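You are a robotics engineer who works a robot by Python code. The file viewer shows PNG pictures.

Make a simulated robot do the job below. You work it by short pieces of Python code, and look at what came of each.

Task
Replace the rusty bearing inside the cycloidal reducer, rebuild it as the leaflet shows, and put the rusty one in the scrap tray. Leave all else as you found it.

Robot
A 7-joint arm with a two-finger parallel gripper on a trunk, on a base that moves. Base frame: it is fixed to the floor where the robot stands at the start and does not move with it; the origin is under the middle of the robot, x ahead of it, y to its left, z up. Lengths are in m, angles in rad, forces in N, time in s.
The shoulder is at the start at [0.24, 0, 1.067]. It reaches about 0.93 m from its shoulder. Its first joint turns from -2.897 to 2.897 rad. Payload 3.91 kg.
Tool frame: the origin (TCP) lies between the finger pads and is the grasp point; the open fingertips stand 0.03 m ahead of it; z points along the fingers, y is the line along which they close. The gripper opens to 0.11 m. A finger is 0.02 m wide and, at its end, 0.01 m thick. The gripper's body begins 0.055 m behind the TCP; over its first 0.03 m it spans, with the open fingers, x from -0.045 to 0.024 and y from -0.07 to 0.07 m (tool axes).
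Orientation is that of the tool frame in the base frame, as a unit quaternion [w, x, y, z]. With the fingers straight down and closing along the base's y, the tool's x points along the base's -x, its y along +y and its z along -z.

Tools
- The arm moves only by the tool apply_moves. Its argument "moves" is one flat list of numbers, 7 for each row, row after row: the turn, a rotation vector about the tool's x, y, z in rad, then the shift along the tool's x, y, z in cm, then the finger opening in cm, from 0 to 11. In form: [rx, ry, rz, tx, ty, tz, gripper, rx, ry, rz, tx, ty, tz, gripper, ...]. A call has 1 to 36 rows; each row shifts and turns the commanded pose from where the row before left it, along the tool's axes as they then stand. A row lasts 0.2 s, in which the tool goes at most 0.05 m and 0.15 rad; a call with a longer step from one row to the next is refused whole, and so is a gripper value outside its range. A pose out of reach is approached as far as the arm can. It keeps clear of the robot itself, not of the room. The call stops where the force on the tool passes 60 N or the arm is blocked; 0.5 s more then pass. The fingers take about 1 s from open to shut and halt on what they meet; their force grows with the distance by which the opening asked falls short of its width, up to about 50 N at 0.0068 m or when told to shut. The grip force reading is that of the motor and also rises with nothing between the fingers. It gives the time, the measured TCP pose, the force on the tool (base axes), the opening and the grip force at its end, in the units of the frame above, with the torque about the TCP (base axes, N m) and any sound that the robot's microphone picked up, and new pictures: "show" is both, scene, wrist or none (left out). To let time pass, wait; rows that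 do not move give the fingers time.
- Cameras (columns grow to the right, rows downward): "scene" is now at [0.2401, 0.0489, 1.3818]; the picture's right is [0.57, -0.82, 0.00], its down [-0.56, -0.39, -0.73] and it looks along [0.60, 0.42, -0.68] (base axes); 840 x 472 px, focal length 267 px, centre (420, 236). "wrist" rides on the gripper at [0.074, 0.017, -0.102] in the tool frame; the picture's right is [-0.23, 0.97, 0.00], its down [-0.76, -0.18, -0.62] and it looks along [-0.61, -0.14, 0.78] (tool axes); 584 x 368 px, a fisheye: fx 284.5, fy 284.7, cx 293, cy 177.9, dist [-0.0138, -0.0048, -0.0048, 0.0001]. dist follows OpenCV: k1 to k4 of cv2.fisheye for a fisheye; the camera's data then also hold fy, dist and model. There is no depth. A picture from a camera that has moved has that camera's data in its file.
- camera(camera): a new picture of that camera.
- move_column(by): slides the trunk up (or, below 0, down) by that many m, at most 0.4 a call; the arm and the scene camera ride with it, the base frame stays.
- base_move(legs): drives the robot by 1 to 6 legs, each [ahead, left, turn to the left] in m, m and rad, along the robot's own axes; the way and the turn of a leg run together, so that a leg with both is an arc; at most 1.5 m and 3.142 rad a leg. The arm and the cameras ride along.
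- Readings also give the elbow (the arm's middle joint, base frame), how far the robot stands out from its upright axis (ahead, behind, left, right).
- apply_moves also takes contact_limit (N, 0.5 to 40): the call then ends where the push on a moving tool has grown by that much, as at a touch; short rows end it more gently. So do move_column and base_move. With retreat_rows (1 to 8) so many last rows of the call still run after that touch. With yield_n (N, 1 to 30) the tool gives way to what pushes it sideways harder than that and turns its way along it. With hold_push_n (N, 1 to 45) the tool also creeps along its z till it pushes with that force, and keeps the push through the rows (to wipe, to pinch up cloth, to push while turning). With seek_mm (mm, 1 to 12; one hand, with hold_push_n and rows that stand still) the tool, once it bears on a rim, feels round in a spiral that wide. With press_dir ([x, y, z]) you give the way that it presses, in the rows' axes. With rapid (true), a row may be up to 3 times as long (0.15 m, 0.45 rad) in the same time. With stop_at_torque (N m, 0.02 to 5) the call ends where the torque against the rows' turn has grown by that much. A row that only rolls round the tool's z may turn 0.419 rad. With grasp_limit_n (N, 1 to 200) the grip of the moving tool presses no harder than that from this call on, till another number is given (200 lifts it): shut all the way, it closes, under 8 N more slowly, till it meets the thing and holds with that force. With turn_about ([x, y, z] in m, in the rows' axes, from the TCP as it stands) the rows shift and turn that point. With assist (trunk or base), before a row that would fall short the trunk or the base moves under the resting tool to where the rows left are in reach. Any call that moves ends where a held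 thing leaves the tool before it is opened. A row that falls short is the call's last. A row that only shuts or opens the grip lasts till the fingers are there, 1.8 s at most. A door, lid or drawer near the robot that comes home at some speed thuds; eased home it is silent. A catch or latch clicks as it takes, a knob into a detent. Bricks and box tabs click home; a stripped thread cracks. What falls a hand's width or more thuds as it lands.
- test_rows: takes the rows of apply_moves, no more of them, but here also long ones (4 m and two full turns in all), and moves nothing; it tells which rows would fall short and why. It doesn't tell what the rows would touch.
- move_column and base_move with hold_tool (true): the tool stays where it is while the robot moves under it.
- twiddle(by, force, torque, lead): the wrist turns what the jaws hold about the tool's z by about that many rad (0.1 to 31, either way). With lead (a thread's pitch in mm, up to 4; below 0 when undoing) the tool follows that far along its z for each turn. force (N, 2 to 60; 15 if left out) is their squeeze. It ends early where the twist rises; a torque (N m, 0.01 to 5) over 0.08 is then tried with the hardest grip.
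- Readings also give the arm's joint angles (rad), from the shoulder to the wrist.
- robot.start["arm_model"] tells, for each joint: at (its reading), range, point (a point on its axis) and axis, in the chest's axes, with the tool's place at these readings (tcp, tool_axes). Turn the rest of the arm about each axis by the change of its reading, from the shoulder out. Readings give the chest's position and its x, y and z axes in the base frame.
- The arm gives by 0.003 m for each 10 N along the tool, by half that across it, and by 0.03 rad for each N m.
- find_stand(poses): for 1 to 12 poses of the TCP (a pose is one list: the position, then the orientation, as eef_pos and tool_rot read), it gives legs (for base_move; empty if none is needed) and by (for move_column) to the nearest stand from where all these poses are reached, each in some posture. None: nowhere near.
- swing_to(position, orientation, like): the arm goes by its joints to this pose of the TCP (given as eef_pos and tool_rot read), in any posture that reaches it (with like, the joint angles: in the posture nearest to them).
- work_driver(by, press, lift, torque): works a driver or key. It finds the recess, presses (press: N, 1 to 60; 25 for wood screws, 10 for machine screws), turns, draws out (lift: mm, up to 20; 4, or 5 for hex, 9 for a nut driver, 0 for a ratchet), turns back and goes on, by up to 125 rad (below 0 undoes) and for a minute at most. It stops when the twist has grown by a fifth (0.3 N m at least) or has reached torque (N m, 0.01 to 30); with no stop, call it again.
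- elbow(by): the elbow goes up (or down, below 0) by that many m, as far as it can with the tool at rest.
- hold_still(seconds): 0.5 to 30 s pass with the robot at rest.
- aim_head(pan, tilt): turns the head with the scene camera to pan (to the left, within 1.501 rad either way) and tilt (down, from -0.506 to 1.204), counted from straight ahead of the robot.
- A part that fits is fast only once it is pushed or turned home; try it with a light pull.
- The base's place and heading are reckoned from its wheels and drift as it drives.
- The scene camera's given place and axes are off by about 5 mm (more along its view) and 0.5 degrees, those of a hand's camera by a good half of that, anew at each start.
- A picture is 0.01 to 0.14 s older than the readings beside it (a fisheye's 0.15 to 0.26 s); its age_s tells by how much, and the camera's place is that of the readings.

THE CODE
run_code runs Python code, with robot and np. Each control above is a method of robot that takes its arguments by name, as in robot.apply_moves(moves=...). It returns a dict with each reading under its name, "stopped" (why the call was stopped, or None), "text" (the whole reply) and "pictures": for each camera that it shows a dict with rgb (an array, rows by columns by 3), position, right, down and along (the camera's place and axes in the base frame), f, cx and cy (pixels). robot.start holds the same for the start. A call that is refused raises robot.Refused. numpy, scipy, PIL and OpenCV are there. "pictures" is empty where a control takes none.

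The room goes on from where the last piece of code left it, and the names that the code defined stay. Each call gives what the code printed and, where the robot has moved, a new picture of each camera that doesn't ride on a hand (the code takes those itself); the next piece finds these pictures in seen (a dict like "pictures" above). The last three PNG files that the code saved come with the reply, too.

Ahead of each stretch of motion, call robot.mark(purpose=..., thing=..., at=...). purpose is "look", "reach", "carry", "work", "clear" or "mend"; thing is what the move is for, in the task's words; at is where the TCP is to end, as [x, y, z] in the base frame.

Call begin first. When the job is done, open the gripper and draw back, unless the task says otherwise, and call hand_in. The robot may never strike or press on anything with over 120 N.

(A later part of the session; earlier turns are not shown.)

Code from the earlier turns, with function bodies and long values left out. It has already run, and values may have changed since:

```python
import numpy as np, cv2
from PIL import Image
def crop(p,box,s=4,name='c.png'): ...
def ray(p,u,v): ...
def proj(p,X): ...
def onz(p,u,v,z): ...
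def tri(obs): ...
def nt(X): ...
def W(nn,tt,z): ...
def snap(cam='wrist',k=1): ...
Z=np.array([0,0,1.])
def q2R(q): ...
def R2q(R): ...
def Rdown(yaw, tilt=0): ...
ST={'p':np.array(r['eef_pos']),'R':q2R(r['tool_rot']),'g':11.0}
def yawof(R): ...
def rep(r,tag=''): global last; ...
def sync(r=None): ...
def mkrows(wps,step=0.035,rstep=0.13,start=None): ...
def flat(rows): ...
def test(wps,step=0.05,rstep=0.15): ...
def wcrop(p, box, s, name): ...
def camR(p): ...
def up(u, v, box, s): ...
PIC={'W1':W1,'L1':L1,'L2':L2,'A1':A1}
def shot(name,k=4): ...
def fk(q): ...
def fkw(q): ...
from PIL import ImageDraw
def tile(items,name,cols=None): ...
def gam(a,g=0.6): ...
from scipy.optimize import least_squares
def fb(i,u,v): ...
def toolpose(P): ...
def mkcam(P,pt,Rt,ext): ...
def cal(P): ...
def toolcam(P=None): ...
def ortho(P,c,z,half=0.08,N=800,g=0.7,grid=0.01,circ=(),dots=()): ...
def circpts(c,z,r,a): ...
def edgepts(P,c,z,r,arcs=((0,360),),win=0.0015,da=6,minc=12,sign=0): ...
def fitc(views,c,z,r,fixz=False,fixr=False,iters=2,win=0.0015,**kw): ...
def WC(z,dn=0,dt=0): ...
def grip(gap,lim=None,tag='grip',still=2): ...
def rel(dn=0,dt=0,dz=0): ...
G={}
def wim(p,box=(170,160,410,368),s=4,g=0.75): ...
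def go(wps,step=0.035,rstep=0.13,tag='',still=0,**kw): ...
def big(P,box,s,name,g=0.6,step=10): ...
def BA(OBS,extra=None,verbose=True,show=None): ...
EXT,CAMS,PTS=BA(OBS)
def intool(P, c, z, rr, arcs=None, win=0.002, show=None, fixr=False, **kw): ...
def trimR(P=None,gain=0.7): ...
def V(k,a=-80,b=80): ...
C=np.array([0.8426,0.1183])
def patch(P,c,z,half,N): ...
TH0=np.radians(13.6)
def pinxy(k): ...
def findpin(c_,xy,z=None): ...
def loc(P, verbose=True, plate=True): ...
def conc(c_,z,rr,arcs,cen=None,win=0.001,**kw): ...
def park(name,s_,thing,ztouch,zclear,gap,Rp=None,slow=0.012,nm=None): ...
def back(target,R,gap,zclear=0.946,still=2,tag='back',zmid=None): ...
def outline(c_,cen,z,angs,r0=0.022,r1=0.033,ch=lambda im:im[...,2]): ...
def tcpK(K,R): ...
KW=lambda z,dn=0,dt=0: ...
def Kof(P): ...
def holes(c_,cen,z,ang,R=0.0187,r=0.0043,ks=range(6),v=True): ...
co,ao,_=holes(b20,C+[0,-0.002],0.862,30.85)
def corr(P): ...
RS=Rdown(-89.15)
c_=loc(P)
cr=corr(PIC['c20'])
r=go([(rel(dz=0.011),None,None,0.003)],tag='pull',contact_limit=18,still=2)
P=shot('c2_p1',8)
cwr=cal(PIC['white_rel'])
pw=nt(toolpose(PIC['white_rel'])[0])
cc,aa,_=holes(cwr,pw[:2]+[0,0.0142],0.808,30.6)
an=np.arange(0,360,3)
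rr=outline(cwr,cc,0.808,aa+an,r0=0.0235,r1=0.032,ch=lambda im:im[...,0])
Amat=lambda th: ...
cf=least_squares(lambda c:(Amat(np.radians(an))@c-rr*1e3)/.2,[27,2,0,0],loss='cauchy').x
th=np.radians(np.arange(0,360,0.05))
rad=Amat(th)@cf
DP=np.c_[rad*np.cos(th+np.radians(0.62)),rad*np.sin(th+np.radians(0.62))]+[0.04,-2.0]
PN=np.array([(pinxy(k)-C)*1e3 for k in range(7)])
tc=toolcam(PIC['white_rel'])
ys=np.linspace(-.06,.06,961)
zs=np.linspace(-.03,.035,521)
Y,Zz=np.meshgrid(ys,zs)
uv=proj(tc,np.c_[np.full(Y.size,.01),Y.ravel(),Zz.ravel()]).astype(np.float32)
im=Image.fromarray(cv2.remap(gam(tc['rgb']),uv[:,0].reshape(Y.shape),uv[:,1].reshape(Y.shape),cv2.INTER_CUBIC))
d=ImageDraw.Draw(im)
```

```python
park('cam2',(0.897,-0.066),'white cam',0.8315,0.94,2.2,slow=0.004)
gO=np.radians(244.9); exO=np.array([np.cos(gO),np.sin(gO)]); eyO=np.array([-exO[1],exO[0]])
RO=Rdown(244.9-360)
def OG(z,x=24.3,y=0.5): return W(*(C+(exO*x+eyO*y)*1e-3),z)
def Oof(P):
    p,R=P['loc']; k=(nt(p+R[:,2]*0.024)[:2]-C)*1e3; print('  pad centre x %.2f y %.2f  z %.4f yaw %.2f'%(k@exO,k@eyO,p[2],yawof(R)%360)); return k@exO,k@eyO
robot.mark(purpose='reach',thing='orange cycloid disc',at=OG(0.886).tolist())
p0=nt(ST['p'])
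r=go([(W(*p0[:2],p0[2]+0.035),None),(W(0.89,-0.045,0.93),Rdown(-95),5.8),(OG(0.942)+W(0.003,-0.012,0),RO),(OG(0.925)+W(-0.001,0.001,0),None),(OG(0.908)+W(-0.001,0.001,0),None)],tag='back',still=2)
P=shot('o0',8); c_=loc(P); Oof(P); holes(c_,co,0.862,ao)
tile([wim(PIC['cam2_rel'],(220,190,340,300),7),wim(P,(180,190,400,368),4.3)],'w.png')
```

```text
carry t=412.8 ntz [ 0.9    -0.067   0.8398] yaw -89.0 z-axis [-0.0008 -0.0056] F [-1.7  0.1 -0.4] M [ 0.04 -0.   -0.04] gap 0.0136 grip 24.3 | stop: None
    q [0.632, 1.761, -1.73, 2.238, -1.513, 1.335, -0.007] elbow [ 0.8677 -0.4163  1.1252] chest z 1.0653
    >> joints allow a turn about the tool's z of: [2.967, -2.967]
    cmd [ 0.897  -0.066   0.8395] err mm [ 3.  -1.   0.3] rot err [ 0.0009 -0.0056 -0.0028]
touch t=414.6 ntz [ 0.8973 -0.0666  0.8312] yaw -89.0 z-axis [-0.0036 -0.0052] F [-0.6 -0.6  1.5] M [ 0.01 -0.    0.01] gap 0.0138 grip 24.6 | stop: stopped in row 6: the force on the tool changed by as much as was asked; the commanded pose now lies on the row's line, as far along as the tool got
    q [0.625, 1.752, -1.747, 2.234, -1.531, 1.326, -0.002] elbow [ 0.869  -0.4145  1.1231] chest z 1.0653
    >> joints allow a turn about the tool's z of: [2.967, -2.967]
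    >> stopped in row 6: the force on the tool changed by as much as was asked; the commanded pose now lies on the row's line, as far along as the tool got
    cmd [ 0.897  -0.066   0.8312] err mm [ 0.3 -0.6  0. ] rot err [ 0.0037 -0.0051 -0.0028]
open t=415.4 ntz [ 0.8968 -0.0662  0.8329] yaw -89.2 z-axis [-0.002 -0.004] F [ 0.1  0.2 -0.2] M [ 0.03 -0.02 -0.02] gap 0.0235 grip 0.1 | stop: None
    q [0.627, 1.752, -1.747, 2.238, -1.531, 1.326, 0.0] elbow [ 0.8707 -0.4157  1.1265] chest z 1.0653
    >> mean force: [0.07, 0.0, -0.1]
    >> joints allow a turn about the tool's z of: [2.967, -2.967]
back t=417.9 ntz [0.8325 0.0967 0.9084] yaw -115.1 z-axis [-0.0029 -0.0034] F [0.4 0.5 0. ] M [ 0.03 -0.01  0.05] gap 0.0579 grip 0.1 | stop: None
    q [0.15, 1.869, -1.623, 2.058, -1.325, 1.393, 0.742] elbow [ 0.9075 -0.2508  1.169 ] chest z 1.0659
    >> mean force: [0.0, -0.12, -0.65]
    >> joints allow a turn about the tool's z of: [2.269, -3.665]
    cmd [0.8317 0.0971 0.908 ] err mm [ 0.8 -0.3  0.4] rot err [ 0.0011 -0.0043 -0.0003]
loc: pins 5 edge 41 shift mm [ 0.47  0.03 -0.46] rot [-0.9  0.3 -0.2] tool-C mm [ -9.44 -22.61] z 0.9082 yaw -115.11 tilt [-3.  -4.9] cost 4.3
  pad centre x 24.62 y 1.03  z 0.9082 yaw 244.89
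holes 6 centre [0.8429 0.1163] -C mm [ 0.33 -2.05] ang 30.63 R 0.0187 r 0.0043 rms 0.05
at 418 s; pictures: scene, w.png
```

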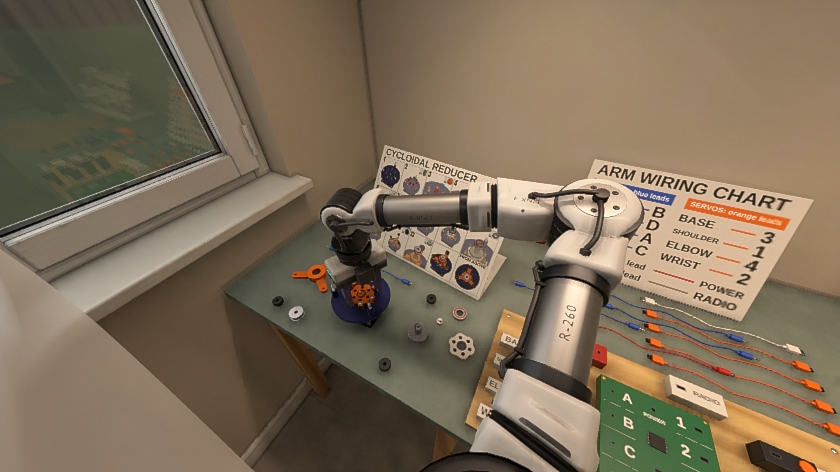

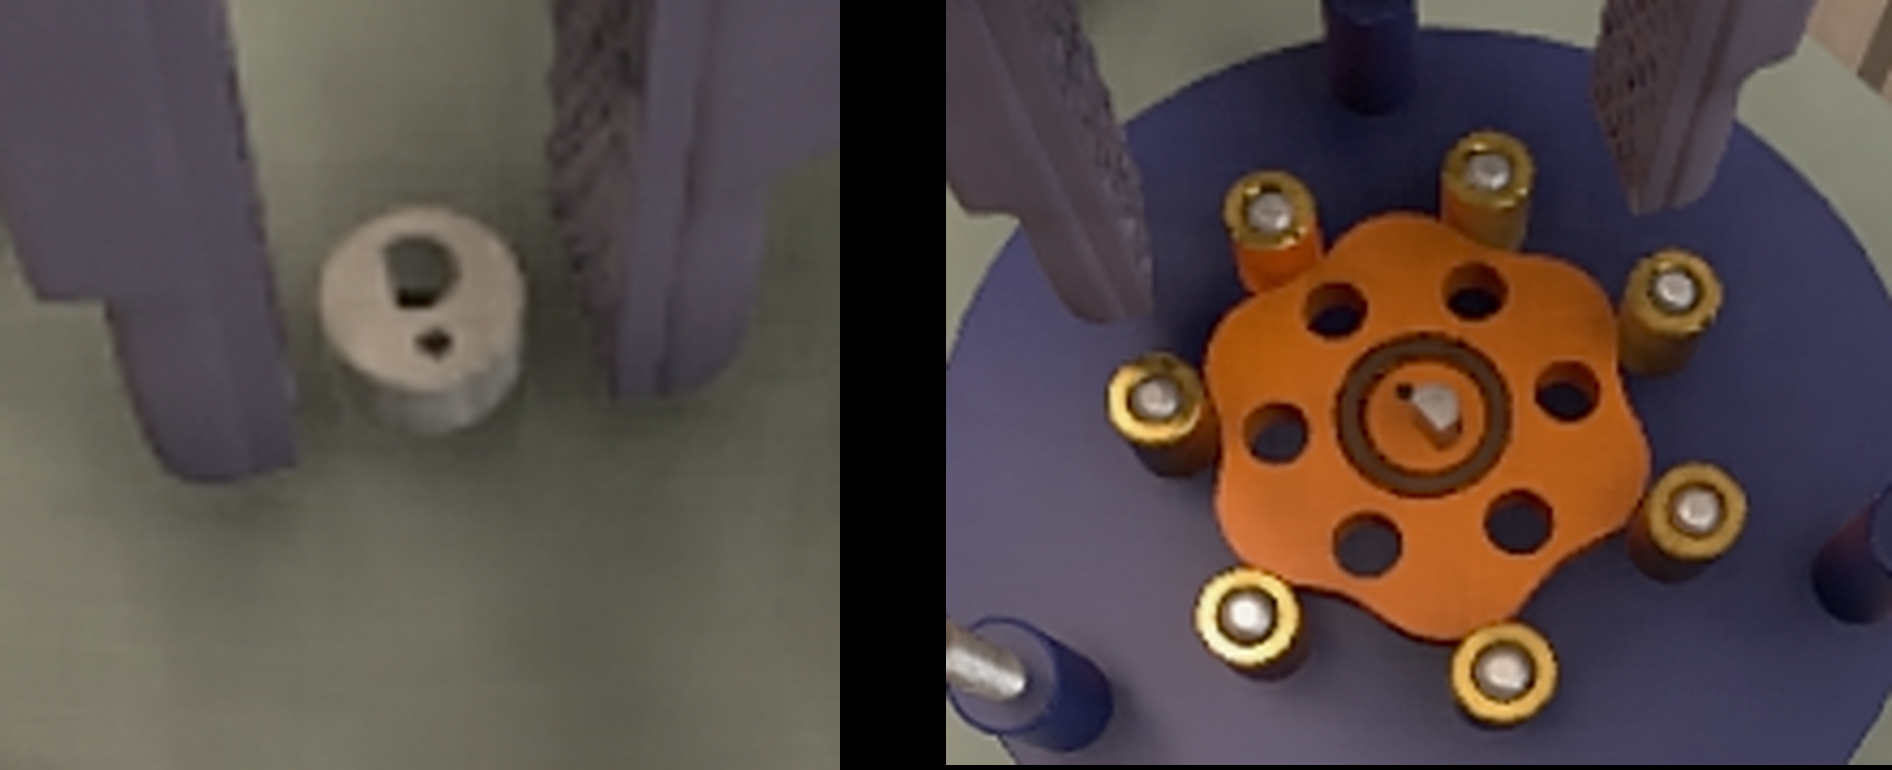

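```python
cr=corr(PIC['o0'])
r=go([(OG(0.8866,24.5,0.4)+cr,RO,5.8,0.003)],tag='downO',contact_limit=2.5,still=2)
P=shot('o1',8); c_=loc(P); Oof(P); holes(c_,co,0.862,ao)
wim(P,(170,190,400,368),6).save('w.png')
```

```text
downO t=420.1 ntz [0.8321 0.0956 0.8862] yaw -115.1 z-axis [-0.0029 -0.0034] F [-0.   0.3  0.7] M [-0.01 -0.01  0.01] gap 0.0579 grip 0.1 | stop: None
    q [0.14, 1.845, -1.667, 2.065, -1.367, 1.363, 0.756] elbow [ 0.9081 -0.2477  1.1638] chest z 1.0658
    >> mean force: [-0.19, -0.32, -0.46]
    >> joints allow a turn about the tool's z of: [2.269, -3.665]
    cmd [0.8312 0.0973 0.8864] err mm [ 0.9 -1.7 -0.2] rot err [ 0.0011 -0.0043 -0.0003]
loc: pins 6 edge 38 shift mm [-0.02  0.82 -0.03] rot [-0.8  0.4  0.1] tool-C mm [-11.04 -21.87] z 0.8867 yaw -115.11 tilt [-2.8 -5.3] cost 4.5
  pad centre x 24.63 y -0.73  z 0.8867 yaw 244.89
holes 6 centre [0.8429 0.1163] -C mm [ 0.32 -2.01] ang 30.66 R 0.0187 r 0.0043 rms 0.04
at 420 s; pictures: scene, w.png
```

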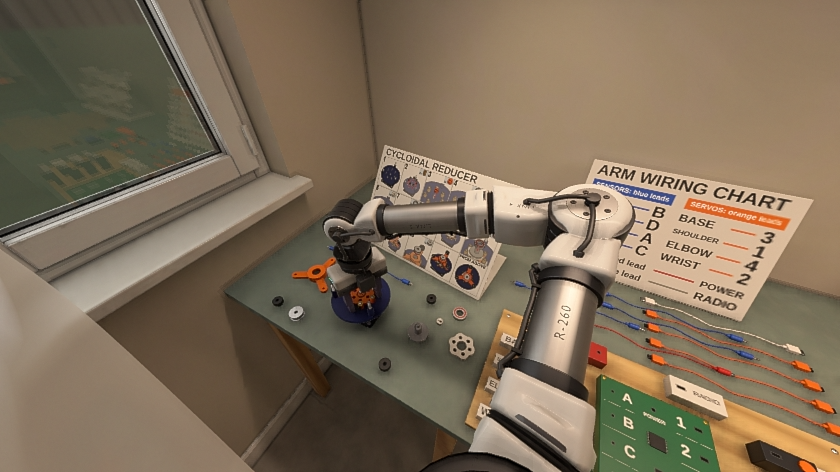

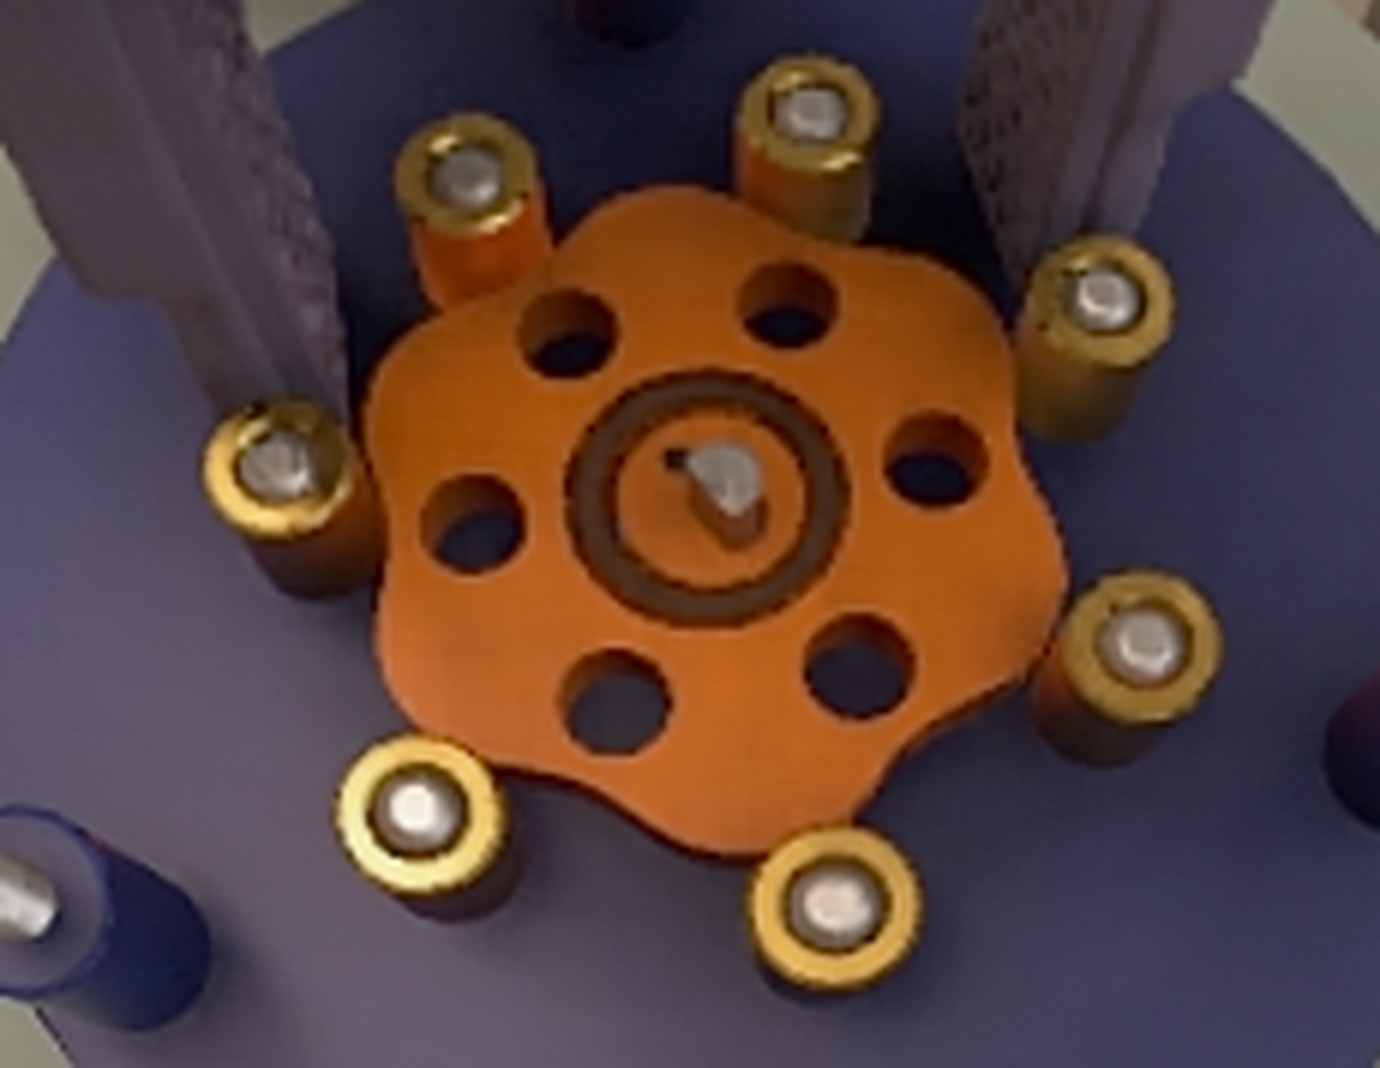

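```python
cr=corr(PIC['o1'])
robot.mark(purpose='work',thing='orange cycloid disc',at=OG(0.945).tolist())
r=go([(OG(0.8862,24.4,0.5)+cr,RO,5.8),(OG(0.8862,24.4,0.5)+cr,RO,0)],tag='grip',still=5,grasp_limit_n=20)
P=shot('o_g',8); c_=loc(P); Oof(P); holes(c_,co,0.862,ao)
G['orange']=dict(cmd=(ST['p'].copy(),ST['R'].copy()),pose=P['loc'],gap=r['finger_gap'])
def inhand(name,ref,cen,z,ang):
    # disc pose if the tool stood at the reference pose
    P=PIC[name]; return holes(mkcam(P,*PIC[ref]['loc'],EXT),cen,z,ang)
r=go([(rel(dz=0.006),None,None,0.002)],tag='pull',contact_limit=8,still=2)
P=shot('o_p1',8); c_=loc(P); Oof(P); inhand('o_p1','o_g',co,0.862,ao)
tile([wim(PIC[k],(185,200,385,360),4.5) for k in ('o_g','o_p1')],'w.png')
```

```text
grip t=422.2 ntz [0.8331 0.0932 0.8865] yaw -115.6 z-axis [-0.0034 -0.0124] F [-2.3 -7.9 -0.2] M [-0.22 -0.   -0.29] gap 0.0428 grip 17.3 | stop: None
    q [0.143, 1.847, -1.669, 2.065, -1.363, 1.368, 0.757] elbow [ 0.9122 -0.2462  1.1608] chest z 1.0659
    >> mean force: [1.5, -6.34, 0.37]
    >> joints allow a turn about the tool's z of: [2.269, -3.665]
    cmd [0.8323 0.0969 0.8859] err mm [ 0.8 -3.7  0.6] rot err [-0.0022 -0.0126  0.0082]
loc: pins 6 edge 38 shift mm [-0.01 -0.08 -0.24] rot [-0.7  0.4 -0.2] tool-C mm [ -9.87 -24.65] z 0.8863 yaw -115.60 tilt [ -4.4 -12.8] cost 8.1
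  pad centre x 26.83 y 1.55  z 0.8863 yaw 244.40
holes 1 centre [0.8423 0.1161] -C mm [-0.35 -2.22] ang 29.66 R 0.0185 r 0.0043 rms 0.00
pull t=426.2 ntz [0.8322 0.0942 0.8904] yaw -115.7 z-axis [-0.0052 -0.0131] F [-2.6 -5.9 -5. ] M [-0.22 -0.03 -0.34] gap 0.0427 grip 17.2 | stop: None
    q [0.147, 1.841, -1.655, 2.065, -1.36, 1.382, 0.761] elbow [ 0.9104 -0.2507  1.1597] chest z 1.0659
    >> mean force: [-0.31, -7.16, -5.41]
    >> joints allow a turn about the tool's z of: [2.269, -3.665]
    cmd [0.8323 0.0969 0.8919] err mm [-0.  -2.7 -1.5] rot err [-0.0009 -0.0141  0.011 ]
loc: pins 5 edge 38 shift mm [ 0.14  0.39 -1.83] rot [-0.6 -0.3 -0.7] tool-C mm [-10.02 -24.77] z 0.8890 yaw -115.76 tilt [ -5.5 -14.4] cost 12.7
  pad centre x 27.05 y 1.46  z 0.8890 yaw 244.24
holes 2 centre [0.8434 0.1187] -C mm [0.83 0.41] ang 22.00 R 0.0187 r 0.0043 rms 0.00
at 428 s; pictures: scene, w.png
```

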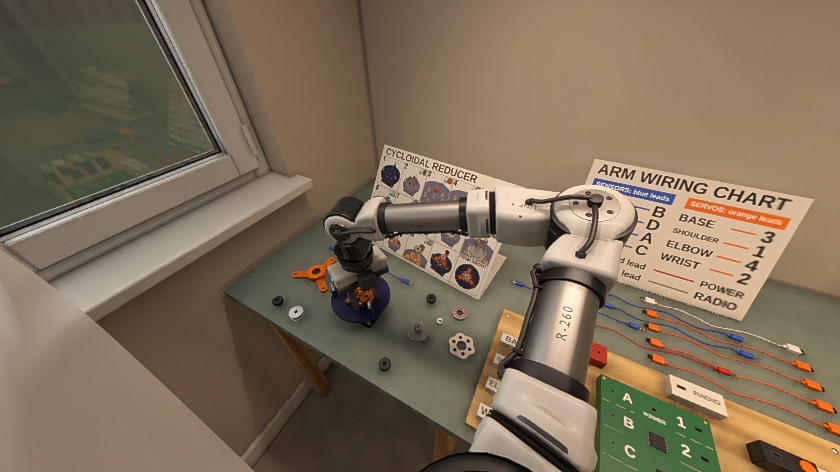

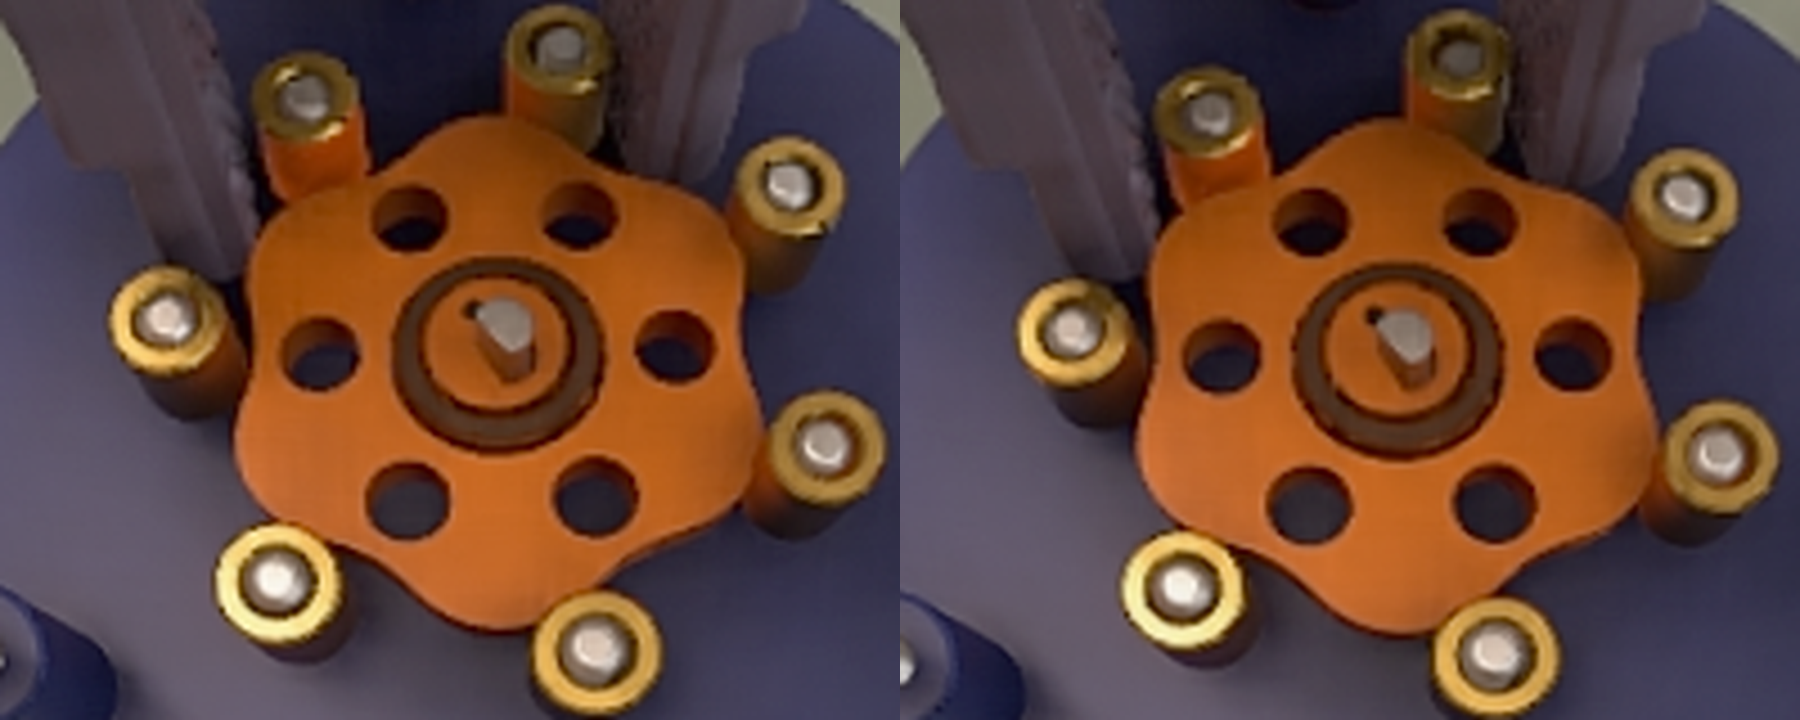

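```python
robot.mark(purpose='mend',thing='orange cycloid disc',at=OG(0.886).tolist())
r=go([(rel(dz=-0.005),None,0,0.003),(rel(dz=-0.005),None,5.8)],tag='undo',still=4)
P=shot('o2',8); c_=loc(P); Oof(P); holes(c_,co,0.862,ao)
def fingov(name,z,gap):
    P=PIC[name]; p,R=P['loc']; c_=mkcam(P,p,R,EXT); zt=p[2]-z
    dots=[nt(p+R@np.array([x,sg*(gap/2+dy),zt]))[:2] for sg in (1,-1) for x in np.linspace(-.01,.01,11) for dy in (0,)]+[nt(p+R@np.array([.01,sg*(gap/2+dy),zt]))[:2] for sg in (1,-1) for dy in np.linspace(0,.01,6)]
    return ortho(c_,C+[-0.003,-0.008],z,0.04,850,grid=0,dots=dots,circ=[(*pinxy(k),0.006) for k in range(7)])
tile([fingov('o1',0.862,0.0579),fingov('o_g',0.862,0.0428)],'a.png')
wim(P,(170,190,400,368),5).save('w.png')
```

```text
undo t=430.2 ntz [0.8323 0.0973 0.8882] yaw -115.2 z-axis [-0.0026  0.001 ] F [-0.1 -0.1  0.4] M [ 0.02 -0.01 -0.01] gap 0.0576 grip 0.0 | stop: None
    q [0.147, 1.836, -1.658, 2.066, -1.374, 1.372, 0.754] elbow [ 0.9106 -0.2499  1.1569] chest z 1.066
    >> mean force: [0.21, 0.16, -0.07]
    >> joints allow a turn about the tool's z of: [2.269, -3.665]
    cmd [0.8323 0.0969 0.8869] err mm [0.  0.4 1.3] rot err [ 0.0028 -0.0002  0.001 ]
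loc: pins 6 edge 38 shift mm [ 0.61  0.03 -0.97] rot [-0.8 -0.1 -0.5] tool-C mm [ -9.31 -22.3 ] z 0.8870 yaw -115.19 tilt [-1.9 -0.5] cost 7.5
  pad centre x 24.18 y 1.00  z 0.8870 yaw 244.81
holes 2 centre [0.8432 0.1176] -C mm [ 0.57 -0.7 ] ang 22.36 R 0.0187 r 0.0043 rms 0.00
at 430 s; pictures: scene, a.png, w.png
```

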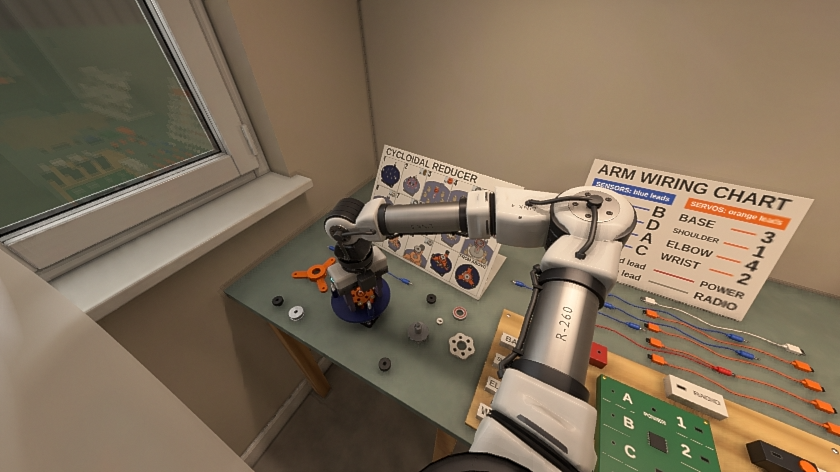

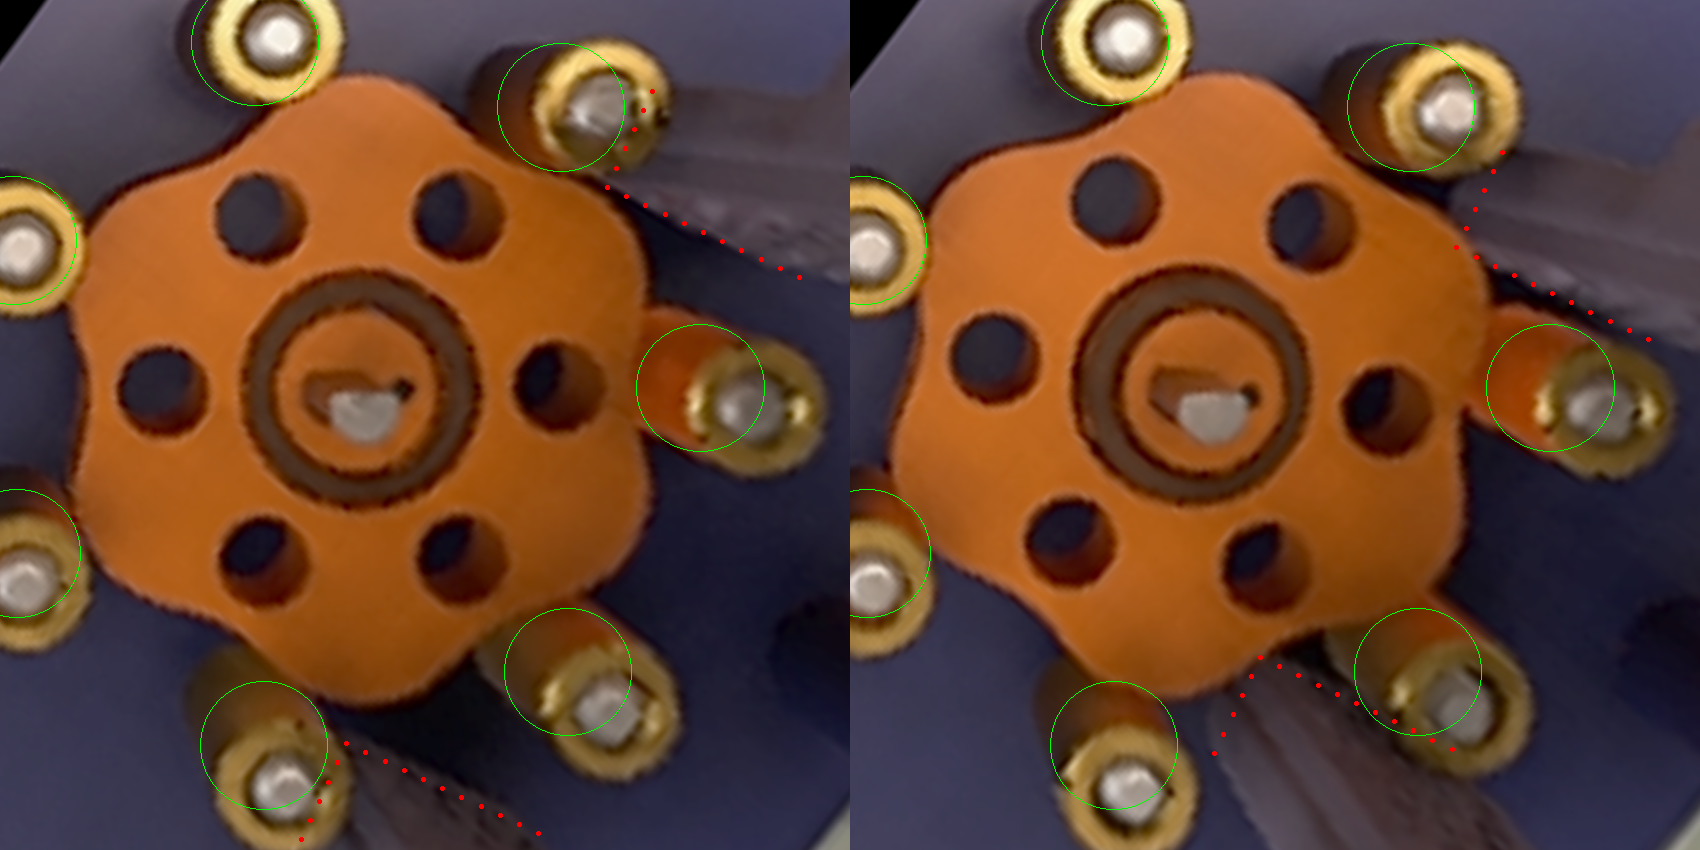

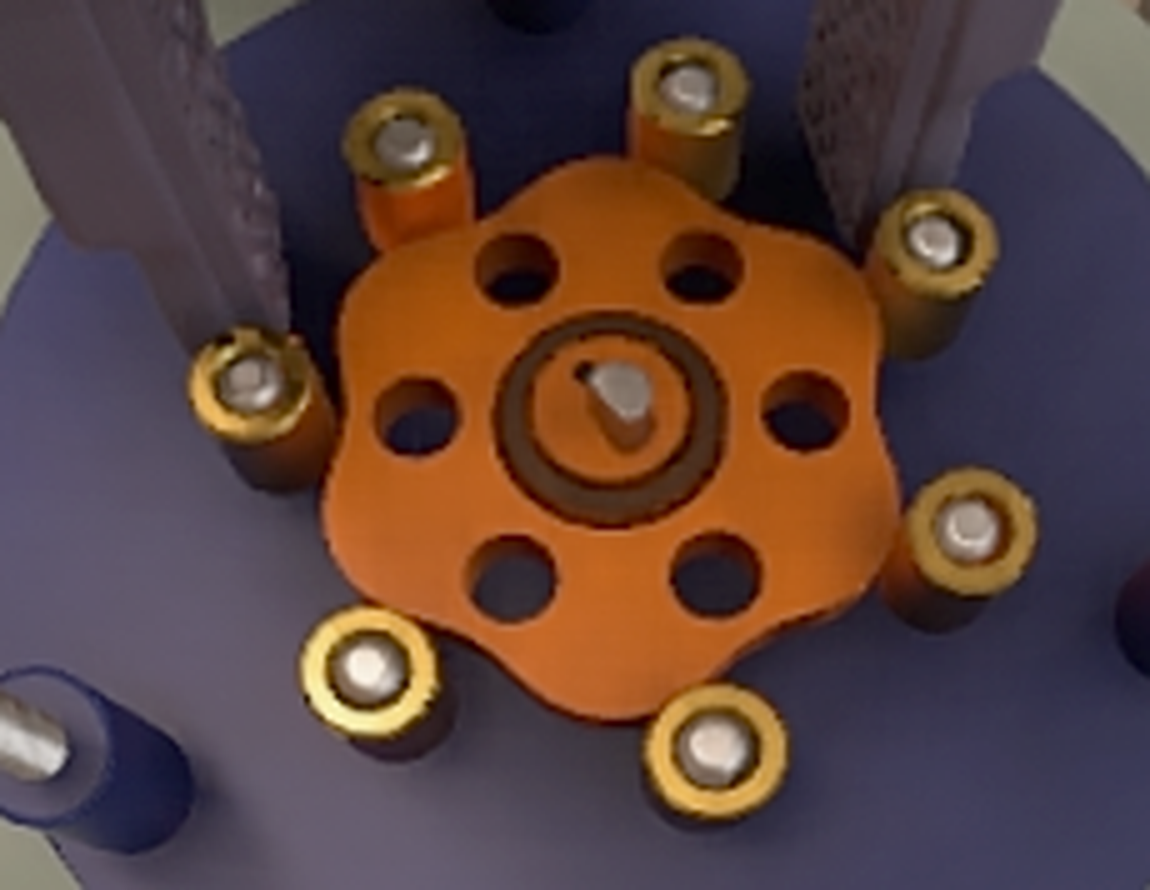

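```python
o2=mkcam(PIC['o2'],*PIC['o2']['loc'],EXT)
co2,ao2,_=holes(o2,C+[0.0005,-0.0008],0.862,22.4)
og=mkcam(PIC['o_g'],*PIC['o_g']['loc'],EXT); cog,aog,_=holes(og,C+[0.0005,-0.0008],0.862,22.4)
def dpts(c,a): return np.c_[rad*np.cos(th+np.radians(a-30)),rad*np.sin(th+np.radians(a-30))]+(np.array(c)-C)*1e3
for c,a in ((co,ao),(cog,aog),(co2,ao2)): print([round(np.linalg.norm(dpts(c,a)-q,axis=1).min()-6,1) for q in PN])
def evalg(D,g,removed=(),ms=(0.5,1.5,2.5)):
    ex=np.array([np.cos(np.radians(g)),np.sin(np.radians(g))]);ey=np.array([-ex[1],ex[0]])
    px,py=PN@ex,PN@ey; rr=np.array([2. if k in removed else 6. for k in range(7)])
    sel=(np.abs(py)+rr>25)&(px>-7); x0=max((px+rr)[sel]); X,Y=D@ex,D@ey; o=[]
    for m in ms:
        s=[]
        for sg in (1,-1):
            i=np.argmax(np.where(X>x0+m,sg*Y,-99)); d=D[(i+5)%len(D)]-D[i-5]; s+=[Y[i],np.degrees(np.arctan(abs(d@ey)/abs(d@ex)))]
        o.append(np.round(s,1))
    return x0,o
D2=dpts(co2,ao2)
import itertools
for nrem in (0,1,2):
    best=[]
    for rem in itertools.combinations(range(7),nrem):
        for g in np.arange(0,360,1.):
            x0,o=evalg(D2[::4],g,rem,ms=(1.5,)); best.append((max(o[0][1],o[0][3]),x0,g,rem,o[0]))
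    best=[b for b in best if b[1]<16]; best.sort(key=lambda b:b[0]+0.3*b[1])
    print(nrem); [print('  ',b) for b in best[:6]]
ortho(o2,C,0.862,0.02,800,g=.7).save('a.png')
```

```text
holes 6 centre [0.8432 0.1175] -C mm [ 0.56 -0.77] ang 22.62 R 0.0187 r 0.0043 rms 0.04
holes 6 centre [0.8433 0.1182] -C mm [ 0.73 -0.12] ang 22.36 R 0.0187 r 0.0043 rms 0.03
[np.float64(0.4), np.float64(0.4), np.float64(0.4), np.float64(0.4), np.float64(0.3), np.float64(0.4), np.float64(0.3)]
[np.float64(0.4), np.float64(-0.6), np.float64(-1.0), np.float64(-0.8), np.float64(0.0), np.float64(1.1), np.float64(1.7)]
[np.float64(0.8), np.float64(-0.0), np.float64(-0.6), np.float64(-0.7), np.float64(-0.3), np.float64(0.5), np.float64(1.5)]
0
   (np.float64(16.4), np.float64(14.044260589536993), np.float64(143.0), (), array([ 21. ,  16.4, -20.5,  15.6]))
   (np.float64(17.2), np.float64(13.664854977088606), np.float64(142.0), (), array([ 21.2,  15.4, -20.5,  17.2]))
   (np.float64(17.4), np.float64(14.6195700157997), np.float64(144.0), (), array([ 20.6,  17.4, -20.6,  15. ]))
   (np.float64(17.9), np.float64(14.241794429157398), np.float64(141.0), (), array([ 21.3,  14.6, -20.2,  17.9]))
   (np.float64(18.3), np.float64(15.192253837535969), np.float64(145.0), (), array([ 20.3,  18.3, -20.6,  15.7]))
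   (np.float64(18.7), np.float64(14.816223350803035), np.float64(140.0), (), array([ 21.3,  14.9, -19.8,  18.7]))
1
   (np.float64(15.0), np.float64(11.553082716215133), np.float64(293.0), (4,), array([ 26.9,  14.1, -26.6,  15. ]))
   (np.float64(16.4), np.float64(14.044260589536993), np.float64(143.0), (0,), array([ 21. ,  16.4, -20.5,  15.6]))
   (np.float64(16.4), np.float64(14.044260589536993), np.float64(143.0), (1,), array([ 21. ,  16.4, -20.5,  15.6]))
   (np.float64(16.4), np.float64(14.044260589536993), np.float64(143.0), (2,), array([ 21. ,  16.4, -20.5,  15.6]))
   (np.float64(16.4), np.float64(14.044260589536993), np.float64(143.0), (3,), array([ 21. ,  16.4, -20.5,  15.6]))
   (np.float64(16.4), np.float64(14.044260589536993), np.float64(143.0), (5,), array([ 21. ,  16.4, -20.5,  15.6]))
2
   (np.float64(10.3), np.float64(9.829940763590795), np.float64(296.0), (0, 4), array([ 26.7,   1.5, -27.3,  10.3]))
   (np.float64(11.9), np.float64(10.406180821601678), np.float64(295.0), (0, 4), array([ 26.8,   4.9, -27.1,  11.9]))
   (np.float64(12.1), np.float64(9.879428718801329), np.float64(297.0), (0, 4), array([ 26.5,   0.7, -27.4,  12.1]))
   (np.float64(12.4), np.float64(9.631814816403367), np.float64(348.0), (1, 5), array([ 26.9,  12.4, -27. ,   0.1]))
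   (np.float64(13.4), np.float64(10.979860275501828), np.float64(294.0), (0, 4), array([ 26.9,   9.1, -26.8,  13.4]))
   (np.float64(14.0), np.float64(10.208892426246013), np.float64(349.0), (1, 5), array([ 26.7,  14. , -27.1,   3.6]))
at 430 s; pictures: a.png
```

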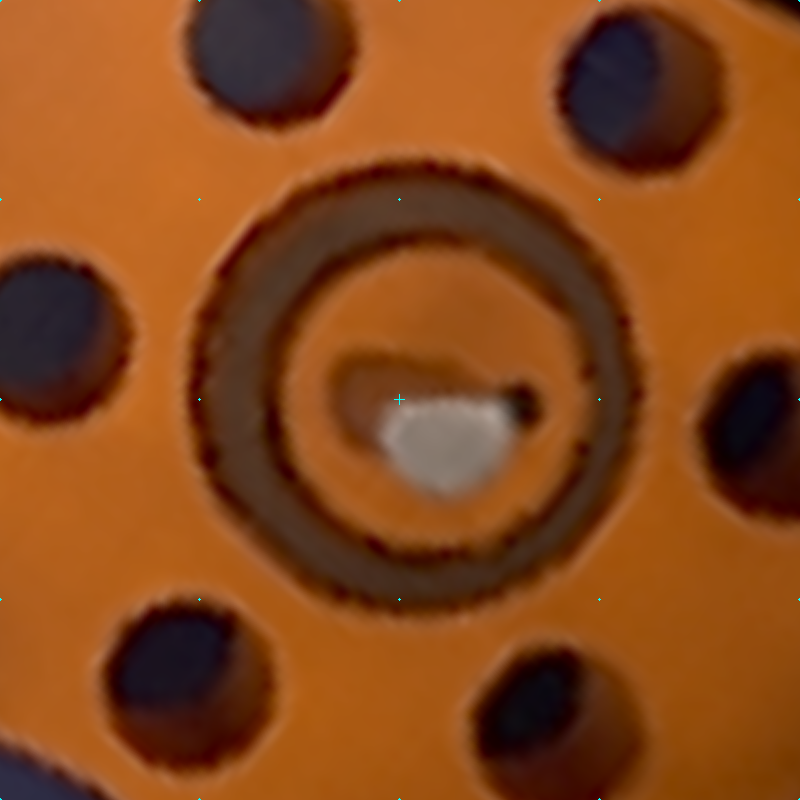

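```python
def phi(k): return np.degrees(TH0)+k*360/7
def RG(k,z,out=0.0025): a=np.radians(phi(k)); return W(*(pinxy(k)+out*np.array([np.cos(a),np.sin(a)])),z)
R5=Rdown(phi(5)-360); R0_=Rdown(phi(0))
robot.mark(purpose='mend',thing='roller in the way of the orange disc',at=RG(5,0.8935).tolist())
away=W(*(exO*0.0008),0)
r=go([(ST['p']+away,None,5.8),(ST['p']+away+Z*0.018,None,5.8,0.006),(ST['p']+away+Z*0.047,None,1.7,0.015),(RG(5,0.934)+W(-0.001,0.001,0),R5),(RG(5,0.908)+W(-0.001,0.001,0),None,None,0.02)],tag='toR5',still=2)
P=shot('r50',6); c_=loc(P); print((nt(P['loc'][0]-RG(5,0.908))*1e3).round(2)); holes(c_,co2,0.862,ao2)
wim(P,(170,190,400,368),5).save('w.png')
```

```text
toR5 t=433.1 ntz [0.8433 0.0826 0.9075] yaw -89.2 z-axis [-0.0032 -0.0024] F [0.4 0.8 0.7] M [ 0.01 -0.01  0.  ] gap 0.0175 grip 0.0 | stop: None
    q [0.204, 1.815, -1.585, 2.072, -1.356, 1.443, 0.262] elbow [ 0.9075 -0.272   1.1528] chest z 1.066
    >> mean force: [0.18, -0.27, -0.24]
    >> joints allow a turn about the tool's z of: [2.793, -3.316]
    cmd [0.8421 0.0828 0.908 ] err mm [ 1.3 -0.2 -0.5] rot err [ 0.0032 -0.0023 -0.0019]
loc: pins 5 edge 42 shift mm [ 0.13 -0.59 -0.83] rot [-0.5 -0.1 -0.3] tool-C mm [  0.79 -37.11] z 0.9073 yaw -89.15 tilt [-4.4 -3. ] cost 4.9
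[ 0.32 -0.62 -0.69]
holes 6 centre [0.843  0.1175] -C mm [ 0.43 -0.76] ang 22.58 R 0.0187 r 0.0043 rms 0.03
at 433 s; pictures: scene, w.png
```

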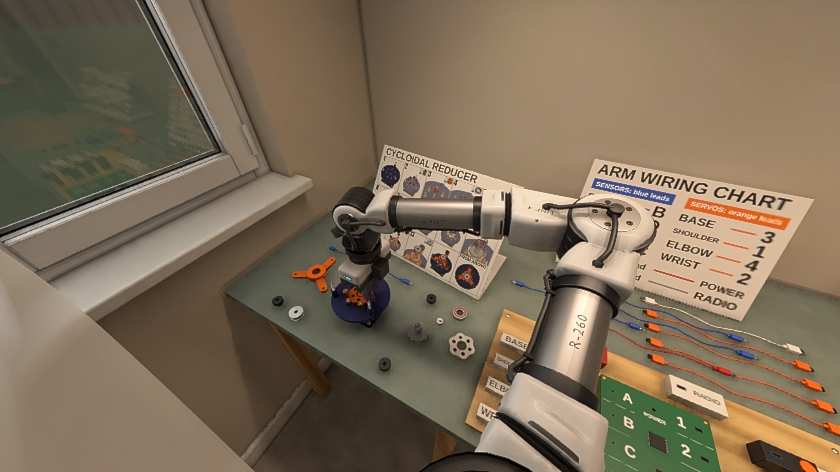

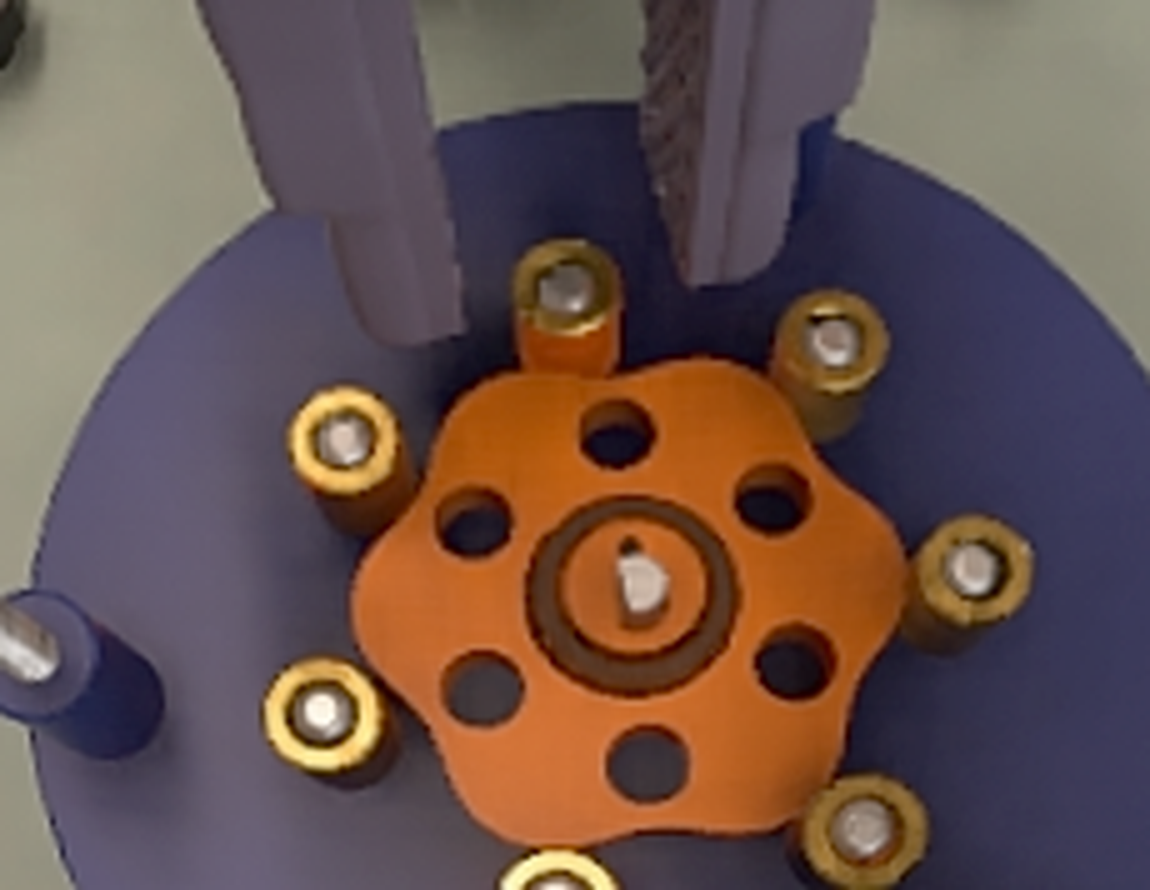

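```python
cr=corr(PIC['r50'])
r=go([(RG(5,0.8938)+cr,R5,1.7,0.004)],tag='downR',contact_limit=2.5,still=1)
assert not r['stopped']
robot.mark(purpose='work',thing='roller in the way of the orange disc',at=RG(5,0.95).tolist())
r=grip(0,20); P=shot('r5_g',6); loc(P); print((nt(P['loc'][0]-RG(5,0.8938))*1e3).round(2))
G['r5']=dict(cmd=(ST['p'].copy(),ST['R'].copy()),pose=P['loc'],gap=r['finger_gap'])
r=go([(rel(dz=0.018),None,None,0.003)],tag='pull',contact_limit=6,still=2)
P=shot('r5_p1',6); loc(P); tile([wim(PIC[k],(200,190,380,340),5) for k in ('r5_g','r5_p1')],'w.png')
```

```text
downR t=434.3 ntz [0.8419 0.084  0.8931] yaw -89.0 z-axis [-0.0044 -0.0008] F [-0.9 -0.8 -0.2] M [-0.01  0.   -0.01] gap 0.0175 grip 0.0 | stop: None
    q [0.194, 1.799, -1.614, 2.073, -1.384, 1.424, 0.271] elbow [ 0.9149 -0.2668  1.1462] chest z 1.0659
    >> joints allow a turn about the tool's z of: [2.793, -3.316]
    cmd [0.8418 0.0834 0.8945] err mm [ 0.1  0.6 -1.4] rot err [ 0.0044 -0.0007 -0.0047]
grip t=435.7 ntz [0.8421 0.0841 0.8931] yaw -89.0 z-axis [-0.0044 -0.0008] F [-0.2  0.1  0. ] M [ 0.01 -0.03 -0.02] gap 0.011 grip 20.6 | stop: None
    q [0.194, 1.799, -1.614, 2.073, -1.384, 1.424, 0.271] elbow [ 0.9149 -0.2668  1.1462] chest z 1.066
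    >> mean force: [-0.1, 0.29, 0.06]
    >> joints allow a turn about the tool's z of: [2.793, -3.316]
loc: pins 5 edge 40 shift mm [ 0.87 -0.39 -0.84] rot [-0.9  0.2  1.1] tool-C mm [  0.35 -35.46] z 0.8930 yaw -88.97 tilt [-5.5 -1.7] cost 6.5
[-0.12  1.04 -0.76]
pull t=437.5 ntz [0.8429 0.0834 0.9109] yaw -89.0 z-axis [-0.0044 -0.0008] F [ 0.3  0.5 -0.3] M [-0.03 -0.02 -0.01] gap 0.011 grip 20.8 | stop: None
    q [0.201, 1.822, -1.578, 2.066, -1.347, 1.447, 0.264] elbow [ 0.9072 -0.2715  1.1542] chest z 1.066
    >> mean force: [-0.18, -0.7, 0.03]
    >> joints allow a turn about the tool's z of: [2.793, -3.316]
    cmd [0.8418 0.0834 0.9125] err mm [ 1.1 -0.1 -1.6] rot err [ 0.0044 -0.0007 -0.0047]
loc: pins 4 edge 41 shift mm [ 0.08  0.06 -0.29] rot [-0.8  0.3  0.6] tool-C mm [  0.15 -35.56] z 0.9118 yaw -89.01 tilt [-4.  -2.9] cost 4.0
at 438 s; pictures: scene, w.png
```

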